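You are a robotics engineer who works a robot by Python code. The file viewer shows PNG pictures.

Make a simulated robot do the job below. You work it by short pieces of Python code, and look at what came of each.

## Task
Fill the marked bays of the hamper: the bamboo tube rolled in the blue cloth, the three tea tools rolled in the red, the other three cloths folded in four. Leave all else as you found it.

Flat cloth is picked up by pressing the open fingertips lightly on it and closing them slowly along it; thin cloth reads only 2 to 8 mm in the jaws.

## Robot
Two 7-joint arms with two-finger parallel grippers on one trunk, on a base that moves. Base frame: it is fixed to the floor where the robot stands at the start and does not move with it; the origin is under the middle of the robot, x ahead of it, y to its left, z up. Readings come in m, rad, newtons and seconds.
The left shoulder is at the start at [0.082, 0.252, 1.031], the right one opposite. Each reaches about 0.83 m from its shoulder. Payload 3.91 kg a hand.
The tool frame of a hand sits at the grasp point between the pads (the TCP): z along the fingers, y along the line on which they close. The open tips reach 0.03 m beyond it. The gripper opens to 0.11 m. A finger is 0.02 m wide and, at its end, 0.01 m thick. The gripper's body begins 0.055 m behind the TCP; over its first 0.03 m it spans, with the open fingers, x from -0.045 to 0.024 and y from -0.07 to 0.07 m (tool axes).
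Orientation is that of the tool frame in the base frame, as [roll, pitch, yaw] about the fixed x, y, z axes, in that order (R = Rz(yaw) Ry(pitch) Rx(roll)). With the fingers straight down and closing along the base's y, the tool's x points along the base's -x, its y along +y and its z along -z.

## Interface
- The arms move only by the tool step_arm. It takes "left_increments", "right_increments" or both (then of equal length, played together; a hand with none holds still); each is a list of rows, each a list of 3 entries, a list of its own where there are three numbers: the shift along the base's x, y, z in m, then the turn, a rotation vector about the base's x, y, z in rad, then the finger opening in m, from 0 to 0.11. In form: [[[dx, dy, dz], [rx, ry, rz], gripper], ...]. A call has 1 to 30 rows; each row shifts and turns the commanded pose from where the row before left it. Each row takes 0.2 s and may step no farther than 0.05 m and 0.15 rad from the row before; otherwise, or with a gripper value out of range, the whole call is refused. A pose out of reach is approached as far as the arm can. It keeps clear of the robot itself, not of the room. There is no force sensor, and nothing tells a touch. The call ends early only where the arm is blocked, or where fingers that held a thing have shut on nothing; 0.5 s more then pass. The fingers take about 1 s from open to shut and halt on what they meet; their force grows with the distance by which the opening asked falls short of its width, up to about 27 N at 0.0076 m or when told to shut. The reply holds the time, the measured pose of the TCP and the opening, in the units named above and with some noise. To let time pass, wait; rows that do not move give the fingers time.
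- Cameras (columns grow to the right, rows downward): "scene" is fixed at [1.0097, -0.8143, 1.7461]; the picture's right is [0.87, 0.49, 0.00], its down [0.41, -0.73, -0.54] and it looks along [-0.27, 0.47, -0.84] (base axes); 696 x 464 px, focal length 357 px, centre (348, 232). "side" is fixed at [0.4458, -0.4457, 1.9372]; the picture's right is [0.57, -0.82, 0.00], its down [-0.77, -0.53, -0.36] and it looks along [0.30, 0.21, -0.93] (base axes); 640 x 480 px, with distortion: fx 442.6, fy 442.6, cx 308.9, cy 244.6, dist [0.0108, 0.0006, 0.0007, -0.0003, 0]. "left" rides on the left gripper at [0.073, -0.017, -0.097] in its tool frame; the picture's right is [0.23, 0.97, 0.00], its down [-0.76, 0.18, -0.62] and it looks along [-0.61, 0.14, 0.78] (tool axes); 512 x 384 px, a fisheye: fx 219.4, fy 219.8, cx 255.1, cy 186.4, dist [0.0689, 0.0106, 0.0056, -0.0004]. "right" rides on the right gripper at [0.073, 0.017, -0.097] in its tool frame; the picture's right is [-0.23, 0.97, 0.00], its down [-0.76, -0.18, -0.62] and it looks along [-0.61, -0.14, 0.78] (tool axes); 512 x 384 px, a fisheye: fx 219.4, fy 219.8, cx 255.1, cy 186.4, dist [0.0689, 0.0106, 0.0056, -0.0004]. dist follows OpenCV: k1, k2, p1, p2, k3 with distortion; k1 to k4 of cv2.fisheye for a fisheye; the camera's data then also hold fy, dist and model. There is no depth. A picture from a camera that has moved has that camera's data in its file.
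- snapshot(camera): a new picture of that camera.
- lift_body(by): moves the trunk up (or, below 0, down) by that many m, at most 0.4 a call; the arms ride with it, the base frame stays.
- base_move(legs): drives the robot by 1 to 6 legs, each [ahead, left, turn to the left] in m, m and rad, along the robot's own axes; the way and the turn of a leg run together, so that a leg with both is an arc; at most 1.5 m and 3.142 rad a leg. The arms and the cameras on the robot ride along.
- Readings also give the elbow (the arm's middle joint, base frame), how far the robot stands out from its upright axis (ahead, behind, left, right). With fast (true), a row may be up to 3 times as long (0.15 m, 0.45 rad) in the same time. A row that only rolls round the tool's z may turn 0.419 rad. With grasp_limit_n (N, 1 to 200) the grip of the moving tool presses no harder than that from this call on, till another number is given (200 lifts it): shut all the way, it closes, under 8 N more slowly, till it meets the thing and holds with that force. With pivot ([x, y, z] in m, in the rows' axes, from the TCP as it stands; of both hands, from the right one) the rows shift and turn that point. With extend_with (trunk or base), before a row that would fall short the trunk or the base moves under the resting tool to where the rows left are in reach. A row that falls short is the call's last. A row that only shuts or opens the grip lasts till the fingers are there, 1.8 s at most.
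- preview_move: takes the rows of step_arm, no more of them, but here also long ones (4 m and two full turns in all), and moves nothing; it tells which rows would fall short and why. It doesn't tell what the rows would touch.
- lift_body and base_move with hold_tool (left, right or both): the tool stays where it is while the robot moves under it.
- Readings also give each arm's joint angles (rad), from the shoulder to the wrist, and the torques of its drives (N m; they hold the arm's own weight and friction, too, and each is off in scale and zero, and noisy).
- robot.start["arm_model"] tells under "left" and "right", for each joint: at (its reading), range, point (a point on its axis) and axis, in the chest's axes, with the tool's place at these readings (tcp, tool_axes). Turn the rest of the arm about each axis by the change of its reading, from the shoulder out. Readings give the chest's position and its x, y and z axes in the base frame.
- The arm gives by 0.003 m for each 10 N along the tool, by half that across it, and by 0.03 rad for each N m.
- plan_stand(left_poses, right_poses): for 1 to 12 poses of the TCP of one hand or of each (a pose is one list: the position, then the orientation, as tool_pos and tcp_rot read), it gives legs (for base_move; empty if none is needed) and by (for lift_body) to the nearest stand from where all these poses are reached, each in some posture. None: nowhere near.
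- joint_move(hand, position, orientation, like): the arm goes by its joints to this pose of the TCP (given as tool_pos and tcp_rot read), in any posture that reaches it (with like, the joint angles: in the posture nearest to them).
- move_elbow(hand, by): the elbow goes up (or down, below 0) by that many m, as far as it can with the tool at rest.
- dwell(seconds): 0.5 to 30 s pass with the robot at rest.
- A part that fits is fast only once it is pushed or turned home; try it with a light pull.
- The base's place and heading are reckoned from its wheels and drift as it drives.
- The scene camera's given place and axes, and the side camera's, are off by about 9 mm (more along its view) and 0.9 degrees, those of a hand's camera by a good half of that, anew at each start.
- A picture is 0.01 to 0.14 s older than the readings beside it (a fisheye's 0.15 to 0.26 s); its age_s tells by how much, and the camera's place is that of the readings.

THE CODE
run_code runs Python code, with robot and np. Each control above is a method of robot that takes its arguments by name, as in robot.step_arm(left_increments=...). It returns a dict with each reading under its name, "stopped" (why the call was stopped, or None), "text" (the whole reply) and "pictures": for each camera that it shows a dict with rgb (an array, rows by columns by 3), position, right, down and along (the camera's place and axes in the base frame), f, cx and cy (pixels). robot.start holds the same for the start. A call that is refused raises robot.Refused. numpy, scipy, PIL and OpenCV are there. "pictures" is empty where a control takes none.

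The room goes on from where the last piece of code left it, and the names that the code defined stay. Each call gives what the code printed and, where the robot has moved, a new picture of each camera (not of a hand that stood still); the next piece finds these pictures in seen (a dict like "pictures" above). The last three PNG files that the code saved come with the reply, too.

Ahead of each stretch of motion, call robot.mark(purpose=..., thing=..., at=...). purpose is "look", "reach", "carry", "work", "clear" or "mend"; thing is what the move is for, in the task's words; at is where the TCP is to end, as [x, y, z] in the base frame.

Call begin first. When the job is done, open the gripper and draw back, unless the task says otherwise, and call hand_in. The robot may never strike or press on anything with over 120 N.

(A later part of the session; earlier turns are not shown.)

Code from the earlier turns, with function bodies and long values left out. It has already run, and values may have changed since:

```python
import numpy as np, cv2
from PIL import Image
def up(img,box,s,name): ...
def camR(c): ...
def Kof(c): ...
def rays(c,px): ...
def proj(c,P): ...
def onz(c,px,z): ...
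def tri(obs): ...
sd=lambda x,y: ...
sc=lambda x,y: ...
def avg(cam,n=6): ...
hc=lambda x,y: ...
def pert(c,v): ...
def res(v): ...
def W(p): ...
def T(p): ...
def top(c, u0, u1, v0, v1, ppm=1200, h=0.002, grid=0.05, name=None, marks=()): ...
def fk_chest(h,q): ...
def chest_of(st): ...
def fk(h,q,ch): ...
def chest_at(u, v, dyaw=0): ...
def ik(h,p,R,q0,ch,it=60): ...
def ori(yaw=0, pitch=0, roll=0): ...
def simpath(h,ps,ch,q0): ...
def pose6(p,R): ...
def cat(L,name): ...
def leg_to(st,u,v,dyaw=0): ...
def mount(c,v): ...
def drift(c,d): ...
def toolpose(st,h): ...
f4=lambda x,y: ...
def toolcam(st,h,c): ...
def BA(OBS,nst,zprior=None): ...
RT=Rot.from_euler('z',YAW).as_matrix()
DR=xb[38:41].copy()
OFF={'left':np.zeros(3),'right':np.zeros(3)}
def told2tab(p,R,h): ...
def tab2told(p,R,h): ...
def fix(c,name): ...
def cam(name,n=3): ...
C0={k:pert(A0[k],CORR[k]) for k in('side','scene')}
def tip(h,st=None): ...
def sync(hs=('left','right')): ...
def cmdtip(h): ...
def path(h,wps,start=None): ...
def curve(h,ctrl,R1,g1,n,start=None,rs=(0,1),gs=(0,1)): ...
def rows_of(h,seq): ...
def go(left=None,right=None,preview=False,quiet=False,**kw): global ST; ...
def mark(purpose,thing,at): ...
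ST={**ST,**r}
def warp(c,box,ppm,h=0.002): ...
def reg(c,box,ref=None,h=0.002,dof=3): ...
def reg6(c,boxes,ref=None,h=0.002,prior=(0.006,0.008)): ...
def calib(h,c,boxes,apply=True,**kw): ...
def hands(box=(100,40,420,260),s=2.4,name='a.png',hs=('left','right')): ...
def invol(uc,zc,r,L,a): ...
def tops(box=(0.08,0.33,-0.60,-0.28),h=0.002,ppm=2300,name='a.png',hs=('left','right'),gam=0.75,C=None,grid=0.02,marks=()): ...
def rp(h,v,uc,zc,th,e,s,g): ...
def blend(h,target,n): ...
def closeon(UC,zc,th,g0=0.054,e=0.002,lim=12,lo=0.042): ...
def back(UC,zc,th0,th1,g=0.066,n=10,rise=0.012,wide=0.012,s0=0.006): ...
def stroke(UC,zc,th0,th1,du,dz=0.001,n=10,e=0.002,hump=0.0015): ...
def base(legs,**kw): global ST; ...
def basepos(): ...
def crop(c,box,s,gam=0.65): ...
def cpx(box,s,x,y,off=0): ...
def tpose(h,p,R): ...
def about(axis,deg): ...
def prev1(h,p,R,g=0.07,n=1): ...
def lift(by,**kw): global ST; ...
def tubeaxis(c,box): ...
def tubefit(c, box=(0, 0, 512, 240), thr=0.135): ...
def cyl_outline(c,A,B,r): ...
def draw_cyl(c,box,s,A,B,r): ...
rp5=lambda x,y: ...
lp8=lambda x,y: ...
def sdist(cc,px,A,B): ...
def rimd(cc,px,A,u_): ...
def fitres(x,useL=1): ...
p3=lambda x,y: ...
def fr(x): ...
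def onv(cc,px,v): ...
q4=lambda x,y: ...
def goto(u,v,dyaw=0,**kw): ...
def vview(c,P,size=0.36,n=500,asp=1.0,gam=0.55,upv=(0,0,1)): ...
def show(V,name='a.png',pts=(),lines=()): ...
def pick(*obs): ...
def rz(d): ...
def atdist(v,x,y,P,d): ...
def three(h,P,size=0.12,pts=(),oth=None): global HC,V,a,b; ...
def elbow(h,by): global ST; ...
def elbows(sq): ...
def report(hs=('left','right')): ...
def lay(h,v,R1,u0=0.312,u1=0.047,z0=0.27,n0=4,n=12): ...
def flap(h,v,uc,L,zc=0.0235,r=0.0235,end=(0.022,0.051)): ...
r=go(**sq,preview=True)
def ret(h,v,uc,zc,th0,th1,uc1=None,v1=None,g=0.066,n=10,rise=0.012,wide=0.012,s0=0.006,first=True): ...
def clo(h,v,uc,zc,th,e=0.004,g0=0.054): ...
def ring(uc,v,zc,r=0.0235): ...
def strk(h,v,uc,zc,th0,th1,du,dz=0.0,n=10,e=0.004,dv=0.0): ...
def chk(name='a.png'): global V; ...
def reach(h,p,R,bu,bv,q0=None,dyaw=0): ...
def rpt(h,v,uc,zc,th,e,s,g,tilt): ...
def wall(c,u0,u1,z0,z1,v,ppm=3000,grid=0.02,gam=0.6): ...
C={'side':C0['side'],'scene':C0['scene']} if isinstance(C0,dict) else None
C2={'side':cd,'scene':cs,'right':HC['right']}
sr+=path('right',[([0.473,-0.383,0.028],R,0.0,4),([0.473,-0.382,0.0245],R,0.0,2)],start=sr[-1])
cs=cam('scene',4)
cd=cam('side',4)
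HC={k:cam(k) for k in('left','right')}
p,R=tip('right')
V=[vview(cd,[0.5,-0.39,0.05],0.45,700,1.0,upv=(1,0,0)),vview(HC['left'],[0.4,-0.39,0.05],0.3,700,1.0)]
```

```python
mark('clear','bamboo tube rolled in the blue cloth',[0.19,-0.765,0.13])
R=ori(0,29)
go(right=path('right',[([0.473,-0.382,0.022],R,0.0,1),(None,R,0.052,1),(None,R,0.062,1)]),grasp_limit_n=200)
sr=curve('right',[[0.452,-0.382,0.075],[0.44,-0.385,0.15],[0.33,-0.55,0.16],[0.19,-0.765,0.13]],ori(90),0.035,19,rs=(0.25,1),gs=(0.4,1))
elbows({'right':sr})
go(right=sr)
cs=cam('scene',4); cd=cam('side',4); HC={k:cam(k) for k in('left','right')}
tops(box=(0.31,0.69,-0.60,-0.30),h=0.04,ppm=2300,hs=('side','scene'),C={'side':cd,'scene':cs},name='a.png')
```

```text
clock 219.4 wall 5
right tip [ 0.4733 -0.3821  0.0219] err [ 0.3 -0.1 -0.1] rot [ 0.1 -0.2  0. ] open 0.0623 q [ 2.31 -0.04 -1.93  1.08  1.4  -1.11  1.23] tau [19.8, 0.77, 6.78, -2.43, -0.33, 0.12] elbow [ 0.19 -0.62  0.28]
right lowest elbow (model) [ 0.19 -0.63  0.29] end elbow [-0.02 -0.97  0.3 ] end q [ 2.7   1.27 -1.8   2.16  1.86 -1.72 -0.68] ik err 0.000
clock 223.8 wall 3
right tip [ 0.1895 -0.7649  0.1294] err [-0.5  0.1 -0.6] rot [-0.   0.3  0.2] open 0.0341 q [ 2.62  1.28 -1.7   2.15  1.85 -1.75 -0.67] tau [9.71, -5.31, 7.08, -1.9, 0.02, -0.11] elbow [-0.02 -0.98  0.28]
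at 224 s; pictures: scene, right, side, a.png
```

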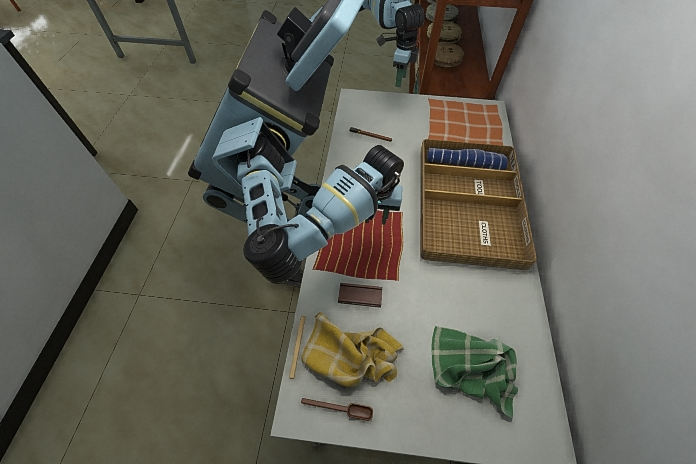

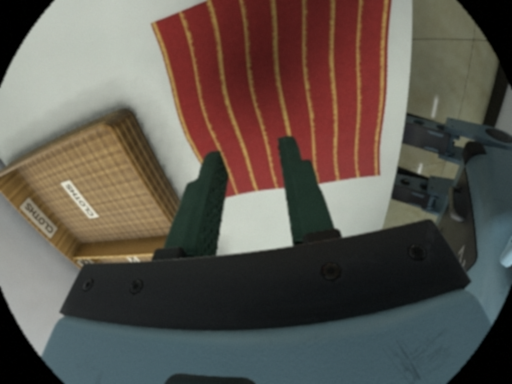

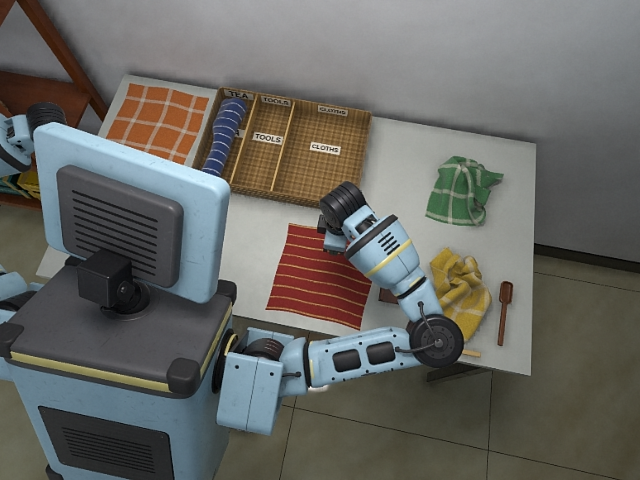

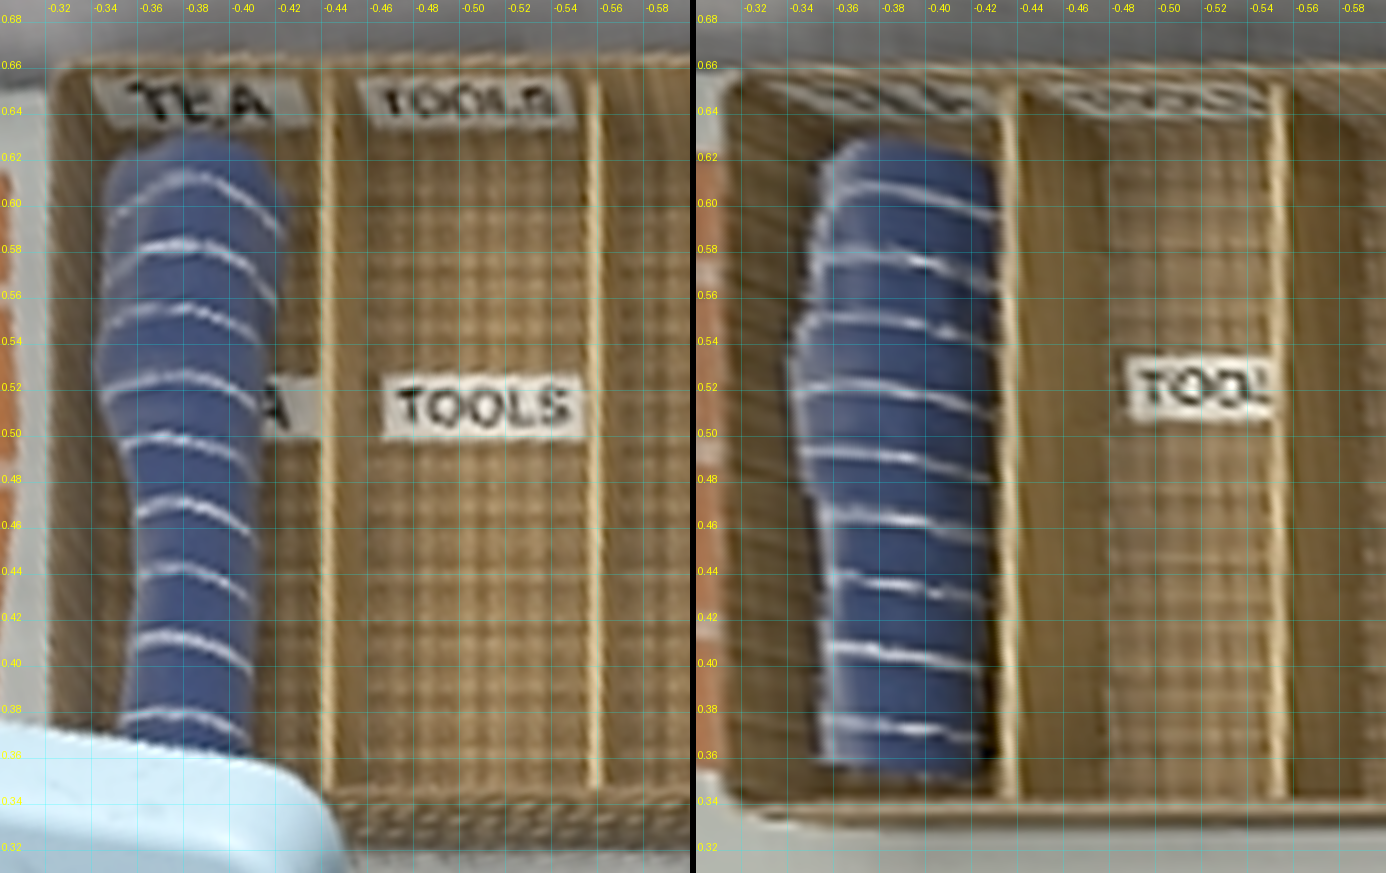

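```python
mark('reach','tea tools',[0.023,-1.09,0.0])
goto(-0.355,-0.745)
report()
cs=cam('scene',4); cd=cam('side',4); HC={k:cam(k) for k in('left','right')}
tops(box=(-0.02,0.32,-1.30,-0.85),h=0.004,ppm=1600,hs=('right','side'),C={'right':HC['right'],'side':C0['side']},name='a.png')
tops(box=(-0.02,0.36,-0.72,-0.2),h=0.004,ppm=1400,hs=('left','side'),C={'left':HC['left'],'side':cd},name='b.png')
```

```text
base  None clock 227.3 [-0.351 -0.735 -0.005]
left tip [ 0.0992 -0.4621  0.1501] err [0. 0. 0.] rot [0. 0. 0.] open 0.0495 q [ 2.7   0.98 -1.79  2.    1.93 -1.66  0.75] tau [13.5, -2.42, 8.7, -2.32, -0.01, -0.08] elbow [-0.09 -0.21  0.33]
right tip [ 0.0503 -1.0762  0.1295] err [0. 0. 0.] rot [0. 0. 0.] open 0.0341 q [ 2.62  1.28 -1.7   2.15  1.85 -1.75 -0.67] tau [10.01, -5.3, 7.21, -1.71, 0.02, -0.13] elbow [-0.16 -1.29  0.29]
at 227 s; pictures: scene, right, left, side, a.png, b.png
```

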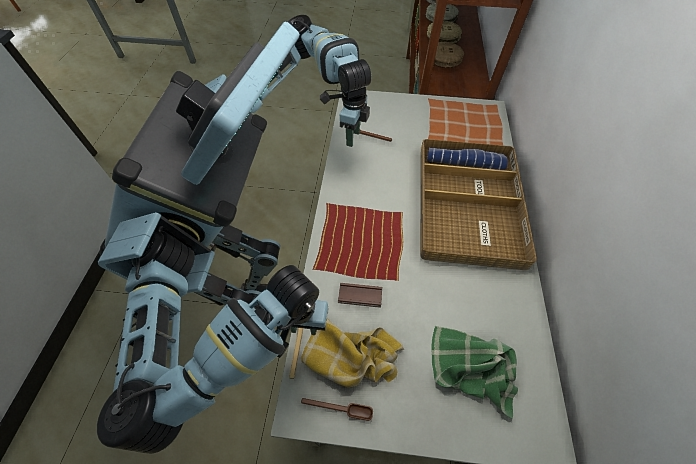

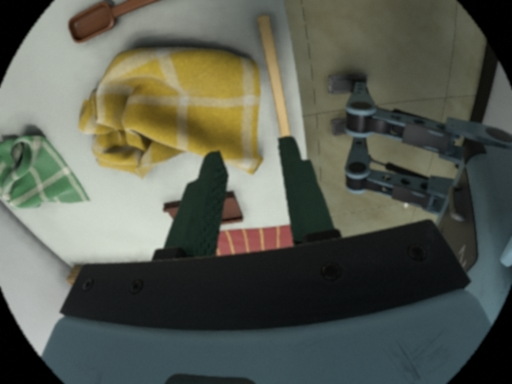

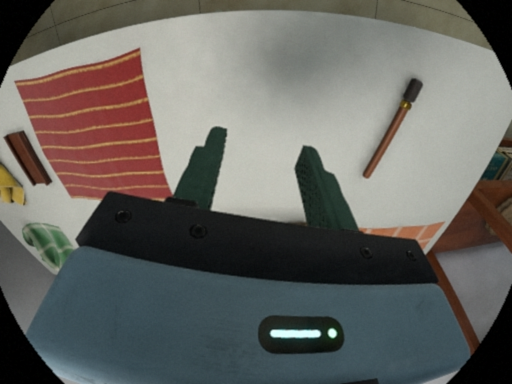

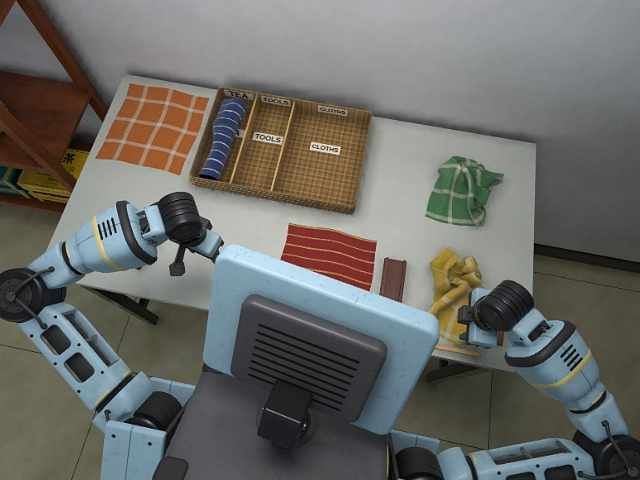

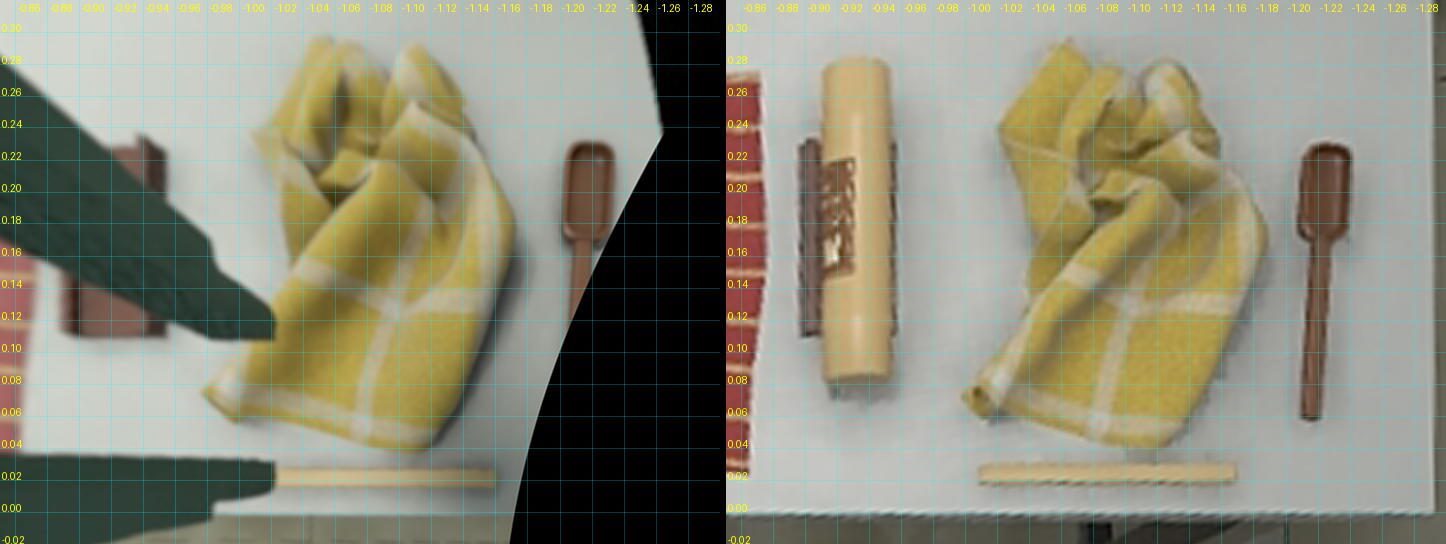

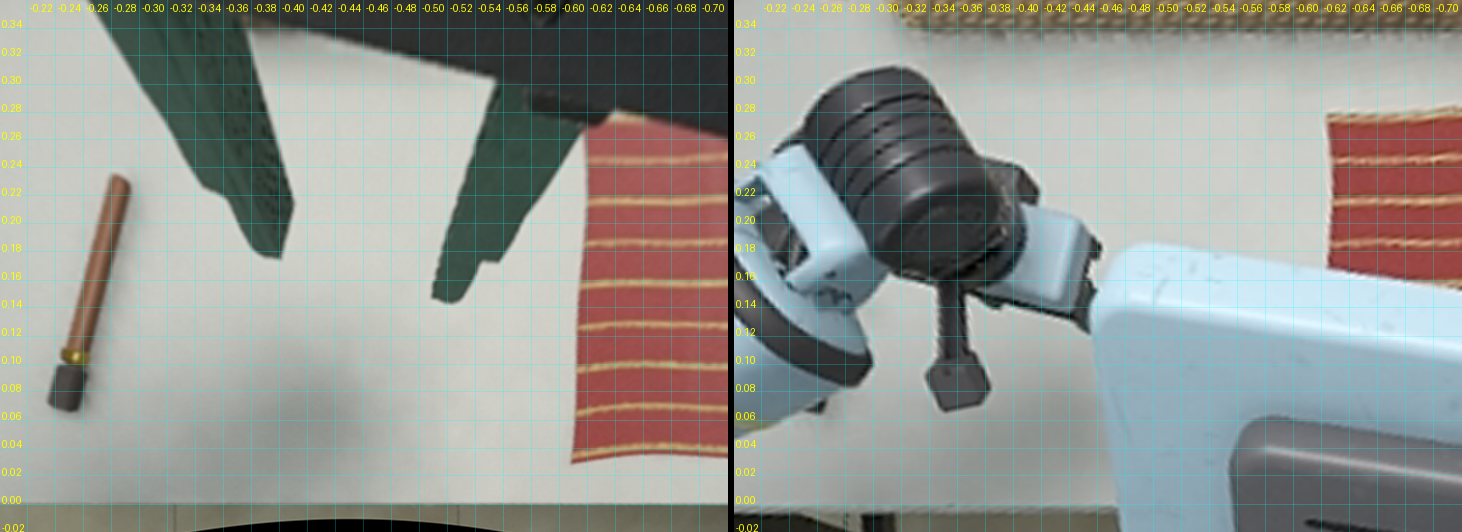

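```python
DR=np.array(DR,float); DR[:2]+=(RT@np.array([0,-0.009,0]))[:2]
HC={k:cam(k,4) for k in('left','right')}
calib('right',HC['right'],[(-0.005,0.034,-1.19,-1.04,0.004),(0.16,0.245,-1.245,-1.195,0.008),(0.02,0.03,-0.88,-0.85),(0.36,0.42,-1.06,-0.98)],apply=False)
calib('left',HC['left'],[(0.01,0.26,-0.88,-0.60),(0.05,0.24,-0.32,-0.24,0.006)],apply=False)
print(OFF,DR)
V=[vview(HC['right'],[0.19,-1.224,0.005],0.14,600,1.0,upv=(1,0,0)),vview(cs,[0.15,-1.224,0.005],0.22,600,1.0),vview(HC['left'],[0.14,-0.278,0.005],0.2,500,1.2,upv=(1,0,0))]
show(V,'a.png')
tops(box=(-0.02,0.26,-1.26,-0.98),h=0.004,ppm=2600,hs=('right','side'),C={'right':HC['right'],'side':C0['side']},name='b.png')
```

```text
right reg [ 0.0014 -0.0024 -0.0018  0.0109 -0.0046  0.0066] rms 0.41 3020 -> OFF [-0.0005 -0.0014  0.0005]
left reg [-0.0014  0.0022 -0.0008 -0.0025 -0.0012  0.0024] rms 0.31 20483 -> OFF [-0.0023 -0.0005 -0.001 ]
{'left': array([-0.001 , -0.0025, -0.0003]), 'right': array([-0.002 , -0.0005,  0.0015])} [ 0.00863642 -0.01214457 -0.0061476 ]
at 227 s; pictures: a.png, b.png
```

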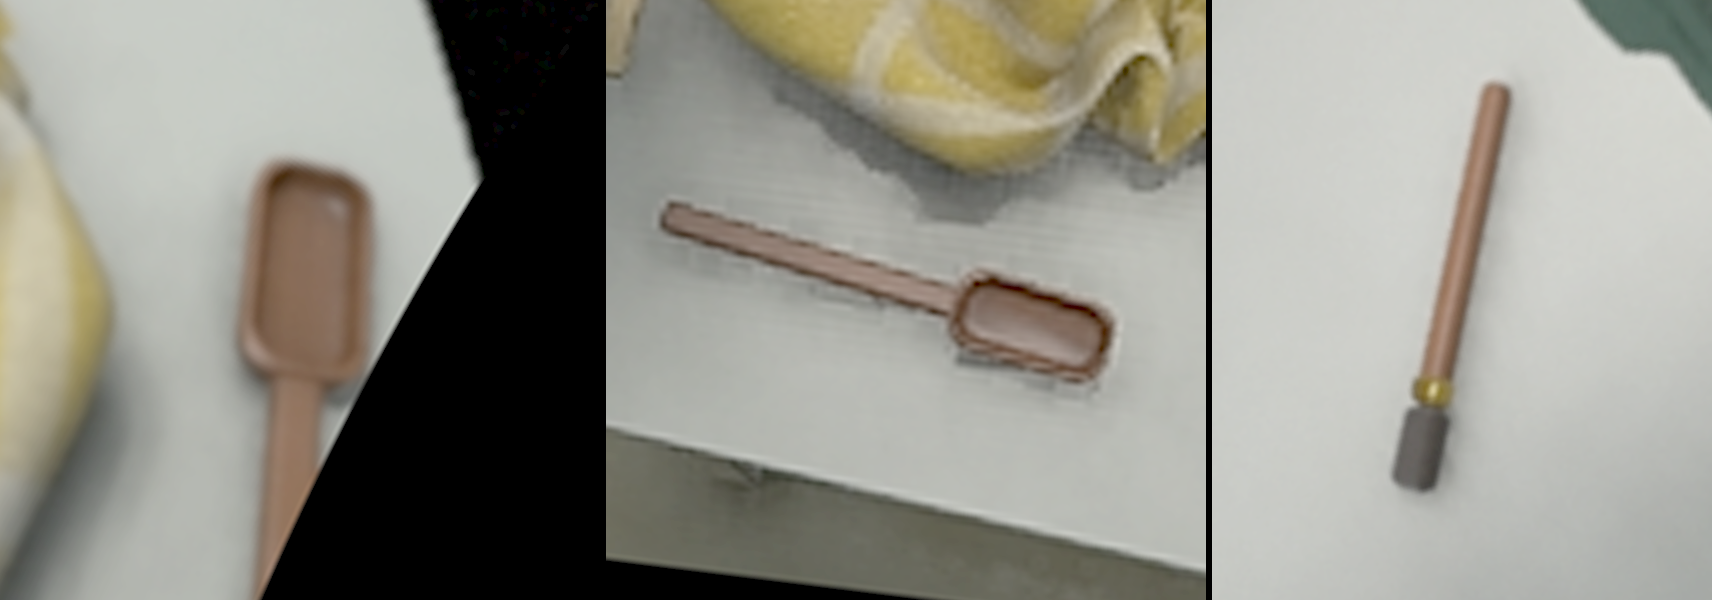

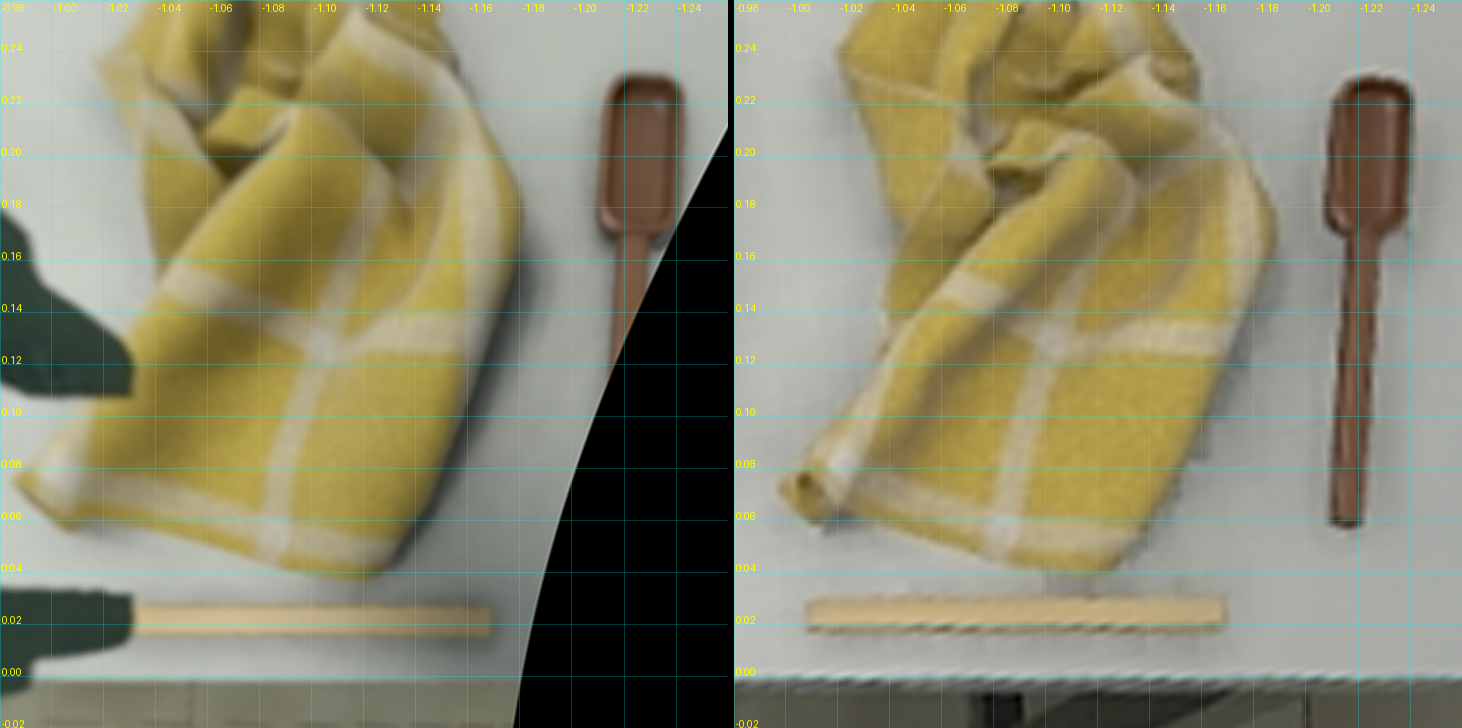

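```python
OFF['right']=np.array([-0.001,-0.001,0.001]); OFF['left']=np.array([-0.0018,-0.0012,-0.0006])
mark('reach','tea tools (scoop and brush)',[0.15,-1.2215,0.002])
sr=curve('right',[[0.12,-1.19,0.125],[0.15,-1.2215,0.10],[0.15,-1.2215,0.04]],ori(176.3),0.032,13,rs=(0,0.92))
sl=curve('left',[[0.13,-0.32,0.13],[0.14,-0.277,0.09],[0.14,-0.277,0.04]],ori(-14),0.036,13)
elbows({'left':sl,'right':sr})
go(left=sl,right=sr,preview=True)
go(left=sl,right=sr)
HC={k:cam(k,3) for k in('left','right')}
def ftips(h,z=None):
    p,R=tip(h); g=ST[h+'_opening']; return [p+R@np.array([x,y*(g/2),0]) for x in(-.01,.01) for y in(-1,1)]
def ctop(c,box,h=0.004,ppm=3500,marks=(),gam=0.7,grid=0.02):
    c=dict(c); c['rgb']=(255*(c['rgb']/255.)**gam).astype(np.uint8); return top(c,*box,ppm,h=h,grid=grid,marks=marks)
cat([ctop(HC['left'],(0.04,0.24,-0.34,-0.22),0.006,marks=ftips('left')),ctop(HC['right'],(0.04,0.25,-1.28,-1.16),0.006,marks=ftips('right')),ctop(C0['side'],(0.04,0.25,-1.28,-1.16),0.006)],'a.png')
```

```text
left lowest elbow (model) [-0.16 -0.16  0.27] end elbow [-0.16 -0.16  0.27] end q [ 2.53  1.27 -1.94  1.71  1.67 -1.54  0.17] ik err 0.000
right lowest elbow (model) [-0.15 -1.29  0.26] end elbow [-0.15 -1.29  0.26] end q [ 2.39  1.27 -1.77  1.64  1.64 -1.58 -2.72] ik err 0.000
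left rows 13 max step 0.025 0.000
right rows 13 max step 0.022 0.126
every row is in reach
clock 230.3 wall 2
left tip [ 0.1396 -0.2771  0.0399] err [-0.4 -0.1 -0.1] rot [ 0.1  0.2 -0.4] open 0.037 q [ 2.52  1.27 -1.93  1.7   1.67 -1.54  0.17] tau [12.64, -3.11, 9.27, -0.59, -0.08, -0.1] elbow [-0.16 -0.16  0.27]
right tip [ 0.1494 -1.2224  0.0394] err [-0.6 -0.9 -0.6] rot [ 0.2 -0.   0.1] open 0.0341 q [ 2.36  1.27 -1.74  1.64  1.63 -1.58 -2.72] tau [12.23, -2.5, 8.44, 0.14, -0.03, 0.07] elbow [-0.15 -1.29  0.25]
at 231 s; pictures: scene, right, left, side, a.png
```

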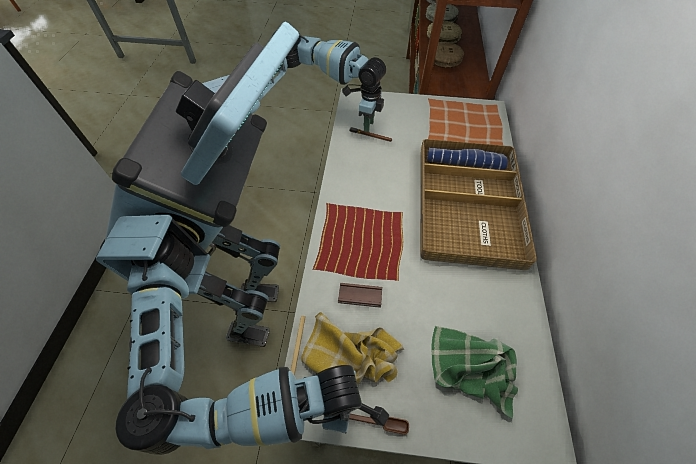

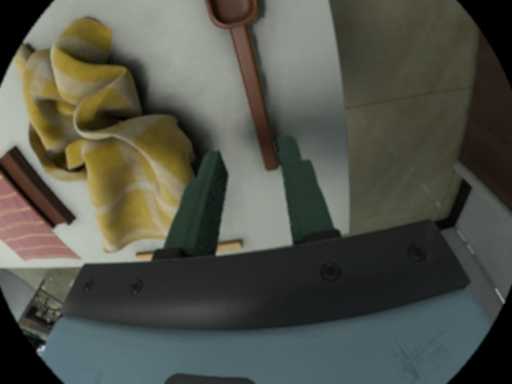

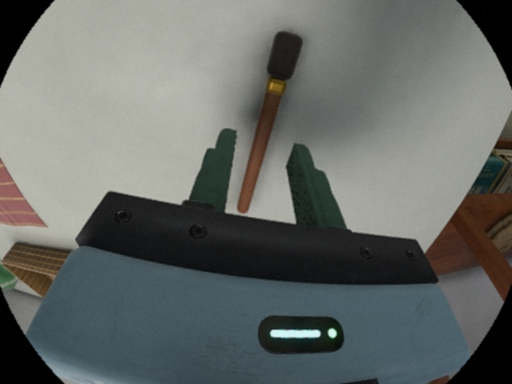

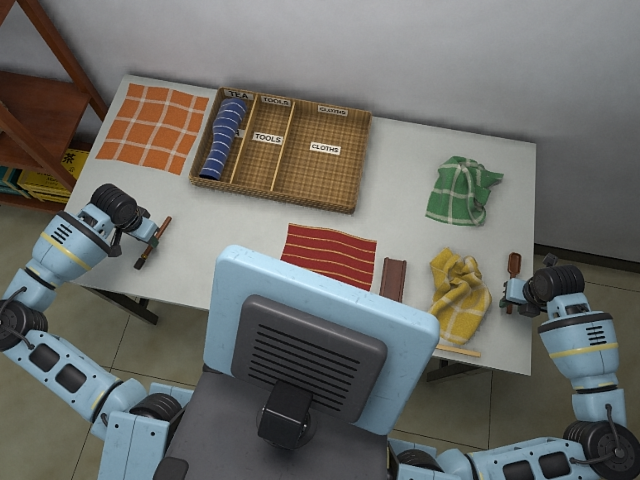

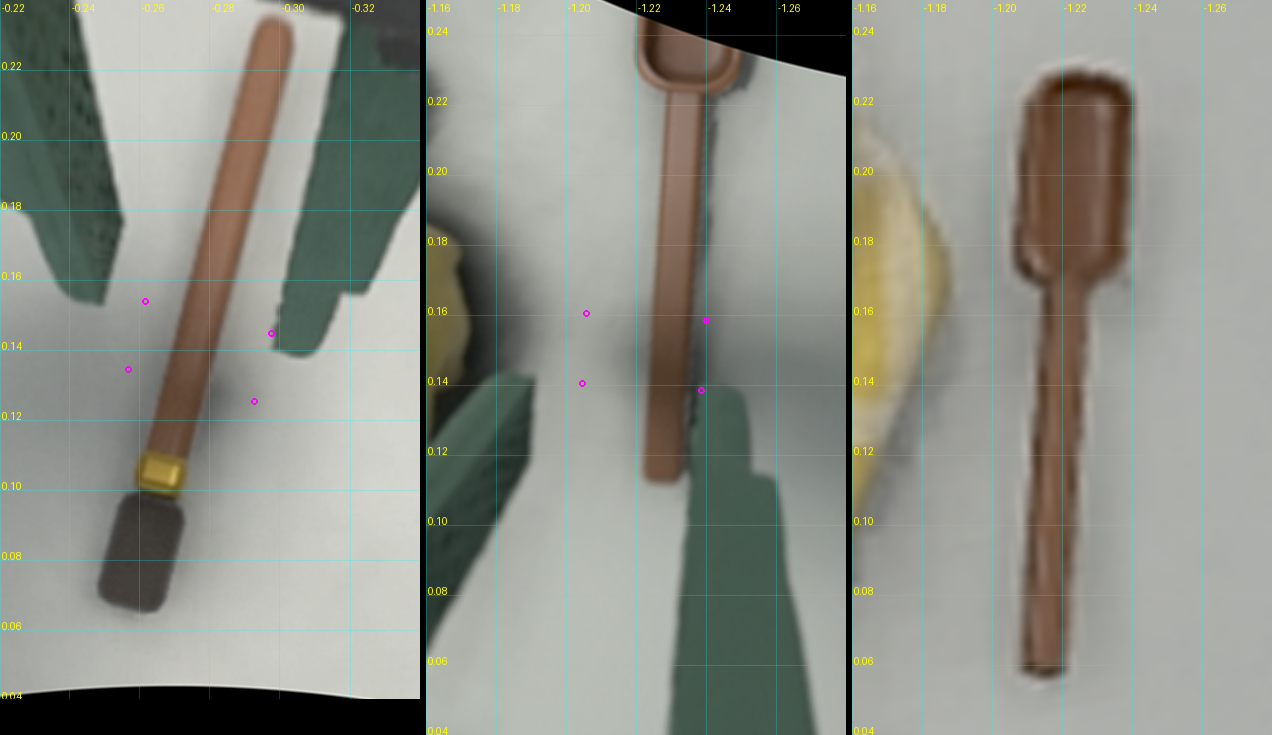

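```python
cs2=cam('scene',4); cd2=cam('side',4)
cat([ctop(HC['right'],(0.08,0.31,-1.28,-1.18),0.006),ctop(cd2,(0.08,0.31,-1.28,-1.18),0.006),ctop(cs2,(0.08,0.31,-1.28,-1.18),0.006),ctop(cs,(0.02,0.25,-1.28,-1.18),0.006)],'a.png')
d=np.abs(cv2.GaussianBlur(cs2['rgb'].astype(np.float32),(0,0),1)-cv2.GaussianBlur(cs['rgb'].astype(np.float32),(0,0),1)).max(2)
Image.fromarray(np.clip(d*4,0,255).astype(np.uint8)).resize((1392,928)).save('b.png')
```

```text
at 231 s; pictures: a.png, b.png
```

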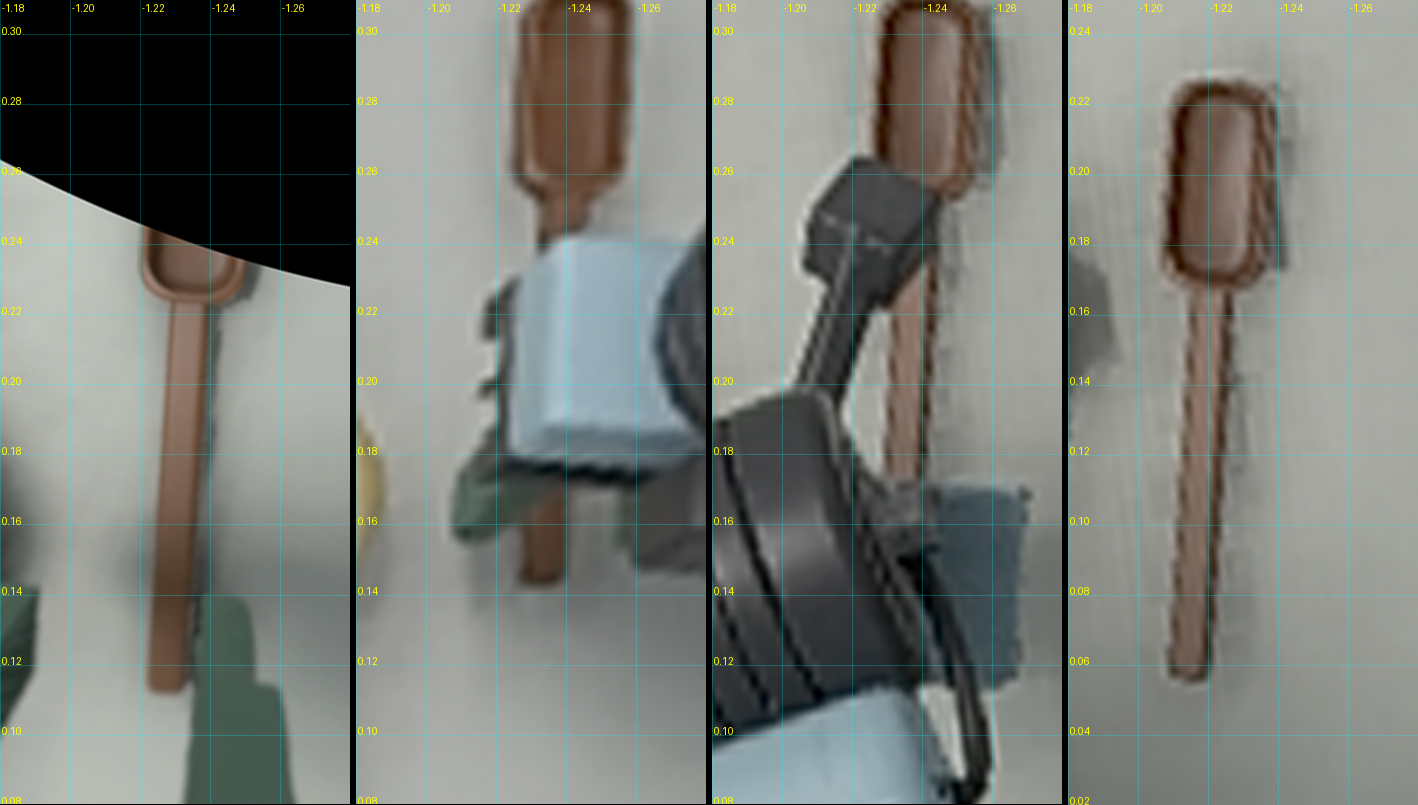

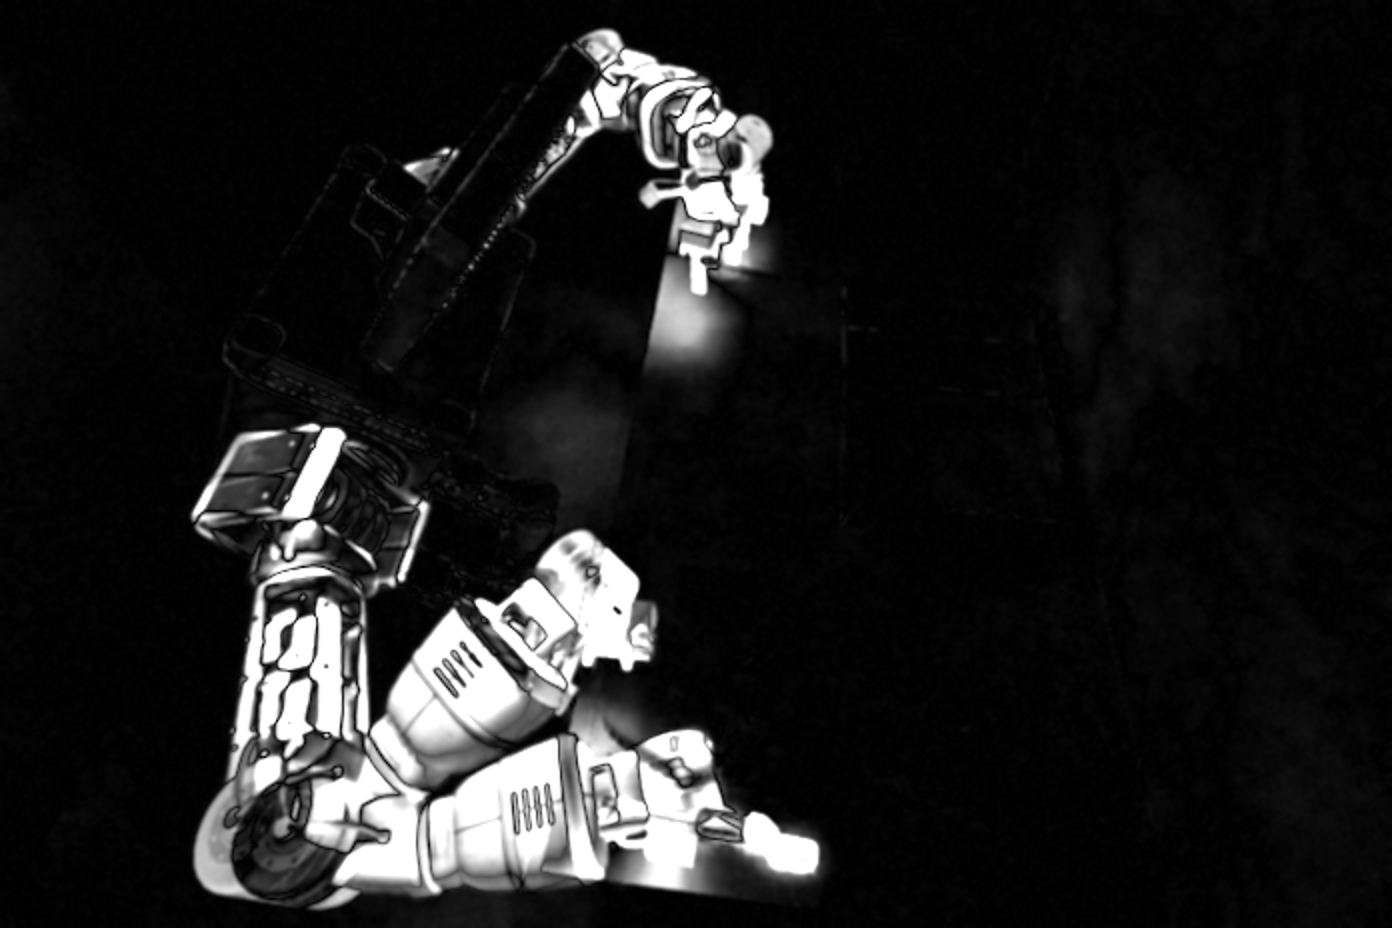

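```python
cs3=cam('scene',3); cd3=cam('side',3); HC={k:cam(k,3) for k in('left','right')}
b=(0.10,0.36,-1.29,-1.19)
cat([ctop(HC['right'],b,0.006,3000),ctop(cd2,b,0.006,3000),ctop(cd3,b,0.006,3000),ctop(cs3,b,0.006,3000)],'a.png')
r=robot.snapshot(camera='right'); print(r['clock'],{k:v for k,v in r['pictures']['right'].items() if k in('age_s',)})
```

```text
Traceback (most recent call last):
  File "code120", line 4, in <module>
    r=robot.snapshot(camera='right'); print(r['clock'],{k:v for k,v in r['pictures']['right'].items() if k in('age_s',)})
                                            ~^^^^^^^^^
KeyError: 'clock'
at 231 s; pictures: a.png
```

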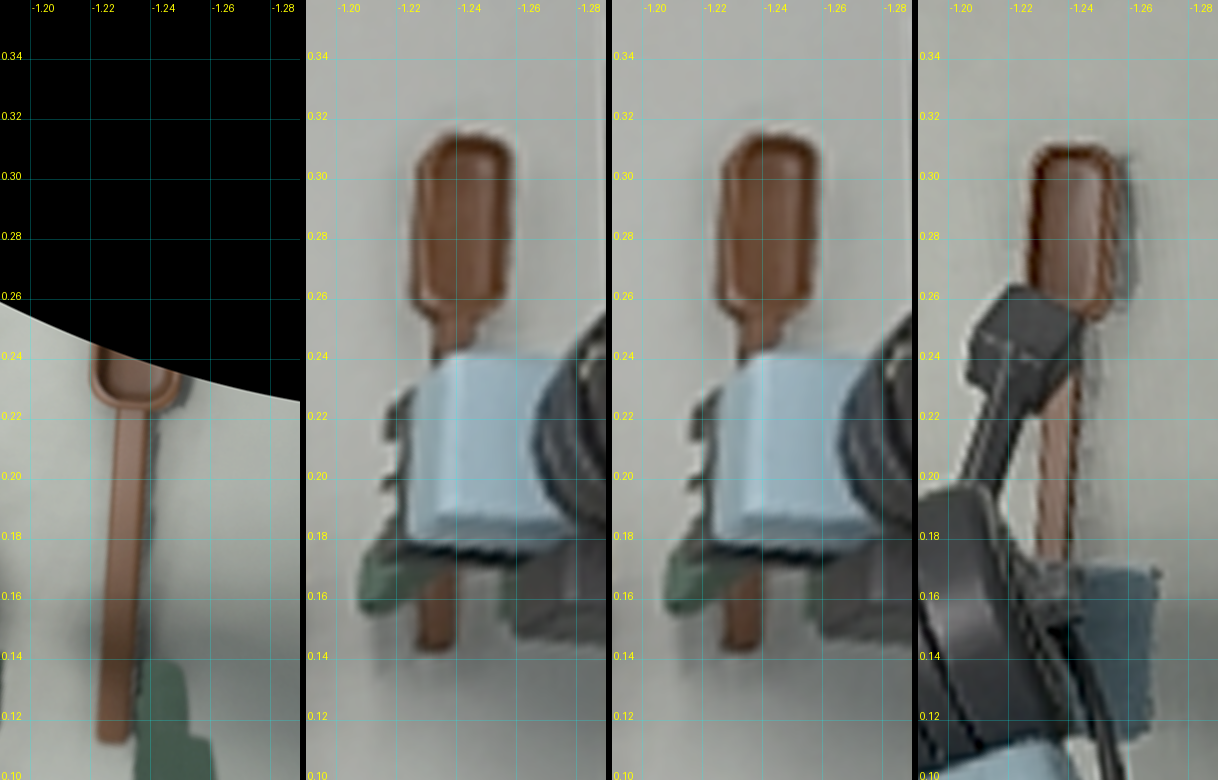

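```python
mark('reach','tea tools (scoop and brush)',[0.235,-1.238,0.002])
sr=curve('right',[[0.22,-1.236,0.04],[0.235,-1.238,0.022]],ori(176.3),0.034,6)
sl=curve('left',[[0.14,-0.275,0.02],[0.14,-0.275,0.0015]],ori(-14),0.036,4)
go(left=sl,right=sr)
HC={k:cam(k,3) for k in('left','right')}; cd3=cam('side',3)
b=(0.12,0.34,-1.29,-1.19)
cat([ctop(HC['left'],(0.04,0.24,-0.34,-0.22),0.006,marks=ftips('left')),ctop(HC['right'],b,0.006,marks=ftips('right')),ctop(cd3,b,0.006)],'a.png')
```

```text
clock 232.4 wall 1
left tip [ 0.1396 -0.2754  0.0019] err [-0.4 -0.4  0.4] rot [ 0.1  0.2 -0.4] open 0.037 q [ 2.45  1.27 -1.96  1.7   1.64 -1.45  0.16] tau [13.62, -3.08, 8.95, -0.48, 0.02, -0.12] elbow [-0.15 -0.16  0.26]
right tip [ 0.2348 -1.2379  0.0217] err [-0.2  0.1 -0.3] rot [0.3 0.2 0.1] open 0.0341 q [ 2.3   1.01 -1.77  1.18  1.68 -1.52 -2.92] tau [15.62, -2.1, 7.55, -0.81, -0.06, 0.04] elbow [-0.07 -1.24  0.25]
at 232 s; pictures: scene, right, left, side, a.png
```

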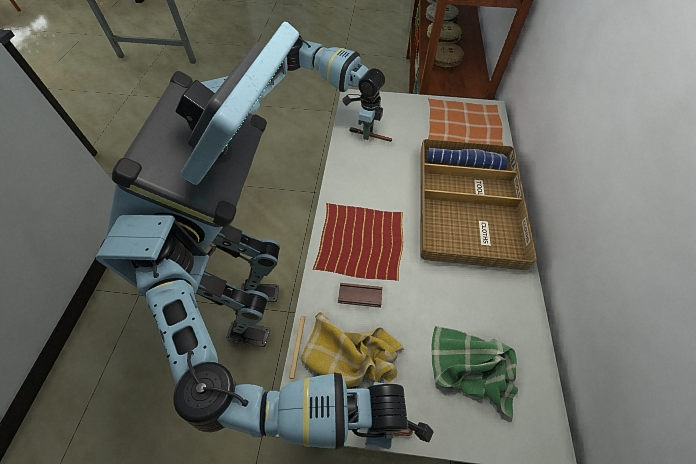

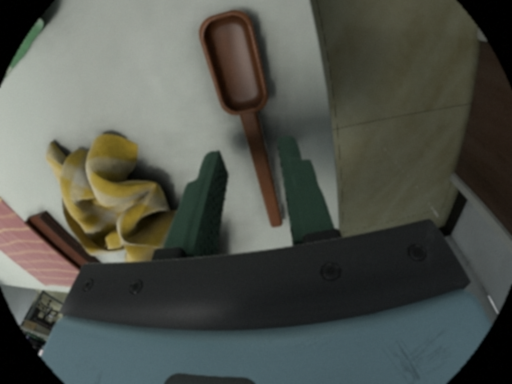

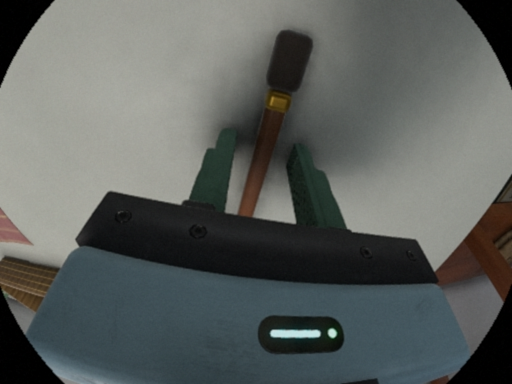

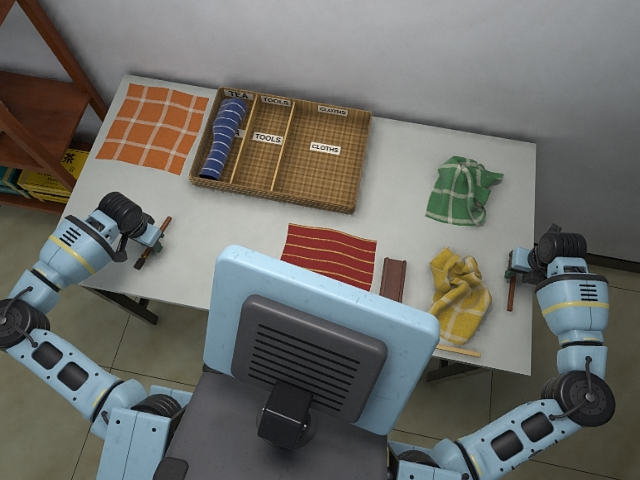

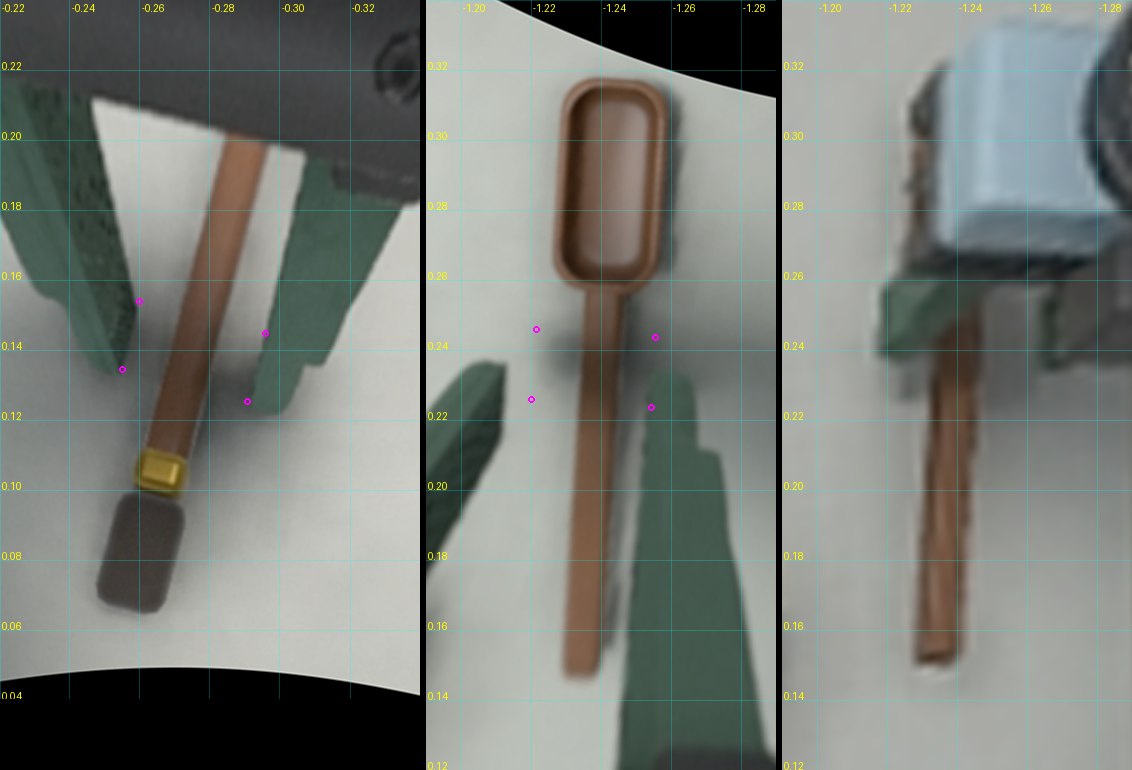

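```python
sr=path('right',[([0.238,-1.2392,0.001],None,0.030,2),(None,None,0.016,1),(None,None,0.0,1)])
sl=path('left',[([0.14,-0.2745,0.001],None,0.030,2),(None,None,0.016,1),(None,None,0.0,1)])
go(left=sl,right=sr,grasp_limit_n=14)
assert 0.006<ST['left_opening']<0.016 and 0.005<ST['right_opening']<0.016
mark('carry','tea scoop onto the red cloth',[0.108,-0.749,0.003])
sr=curve('right',[[0.238,-1.239,0.11],[0.17,-1.0,0.13],[0.108,-0.749,0.12],[0.108,-0.749,0.02]],ori(90),0.0,19,rs=(0.1,0.85))
sl=curve('left',[[0.14,-0.2745,0.08],[0.13,-0.40,0.09],[0.12,-0.52,0.07]],ori(-87),0.0,19,rs=(0.1,1))
elbows({'left':sl,'right':sr})
go(left=sl,right=sr,grasp_limit_n=14)
HC={k:cam(k,3) for k in('left','right')}
cat([ctop(HC['left'],(0.06,0.18,-0.64,-0.40),0.075,3000,marks=ftips('left')),ctop(HC['right'],(0.0,0.2,-0.89,-0.60),0.002,2600,marks=ftips('right'))],'a.png')
```

```text
clock 234.5 wall 1
left tip [ 0.1397 -0.2752  0.001 ] err [-0.3 -0.7 -0. ] rot [0.1 0.2 0. ] open 0.0132 q [ 2.45  1.27 -1.96  1.7   1.64 -1.45  0.17] tau [13.02, -2.98, 9.03, -0.8, -0.07, -0.09] elbow [-0.15 -0.16  0.26]
right tip [ 0.2374 -1.2391  0.0013] err [-0.6  0.1  0.3] rot [0.1 0.2 0.1] open 0.0123 q [ 2.25  1.   -1.77  1.16  1.66 -1.48 -2.92] tau [16.31, -1.44, 7.37, -0.53, 0.0, -0.01] elbow [-0.07 -1.24  0.25]
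left lowest elbow (model) [-0.16 -0.16  0.26] end elbow [-0.05 -0.24  0.31] end q [ 2.49  0.85 -1.8   1.99  1.78 -1.5  -0.41] ik err 0.000
right lowest elbow (model) [-0.07 -1.24  0.25] end elbow [ 0.05 -1.03  0.3 ] end q [ 2.38  0.25 -1.8   1.77  1.75 -1.36 -0.09] ik err 0.000
clock 238.8 wall 5
left tip [ 0.1192 -0.5204  0.0703] err [-0.8 -0.4  0.3] rot [-0.1  0.  -0.1] open 0.0132 q [ 2.49  0.85 -1.8   1.99  1.78 -1.5  -0.41] tau [15.46, -1.11, 8.96, -1.02, -0.06, -0.07] elbow [-0.05 -0.24  0.31]
right tip [ 0.1077 -0.7495  0.0199] err [-0.3 -0.5 -0.1] rot [-0.1 -0.  -0.1] open 0.0121 q [ 2.4   0.25 -1.82  1.77  1.76 -1.35 -0.09] tau [16.33, 0.43, 8.07, -1.57, 0.01, -0.04] elbow [ 0.05 -1.03  0.3 ]
at 239 s; pictures: scene, right, left, side, a.png
```

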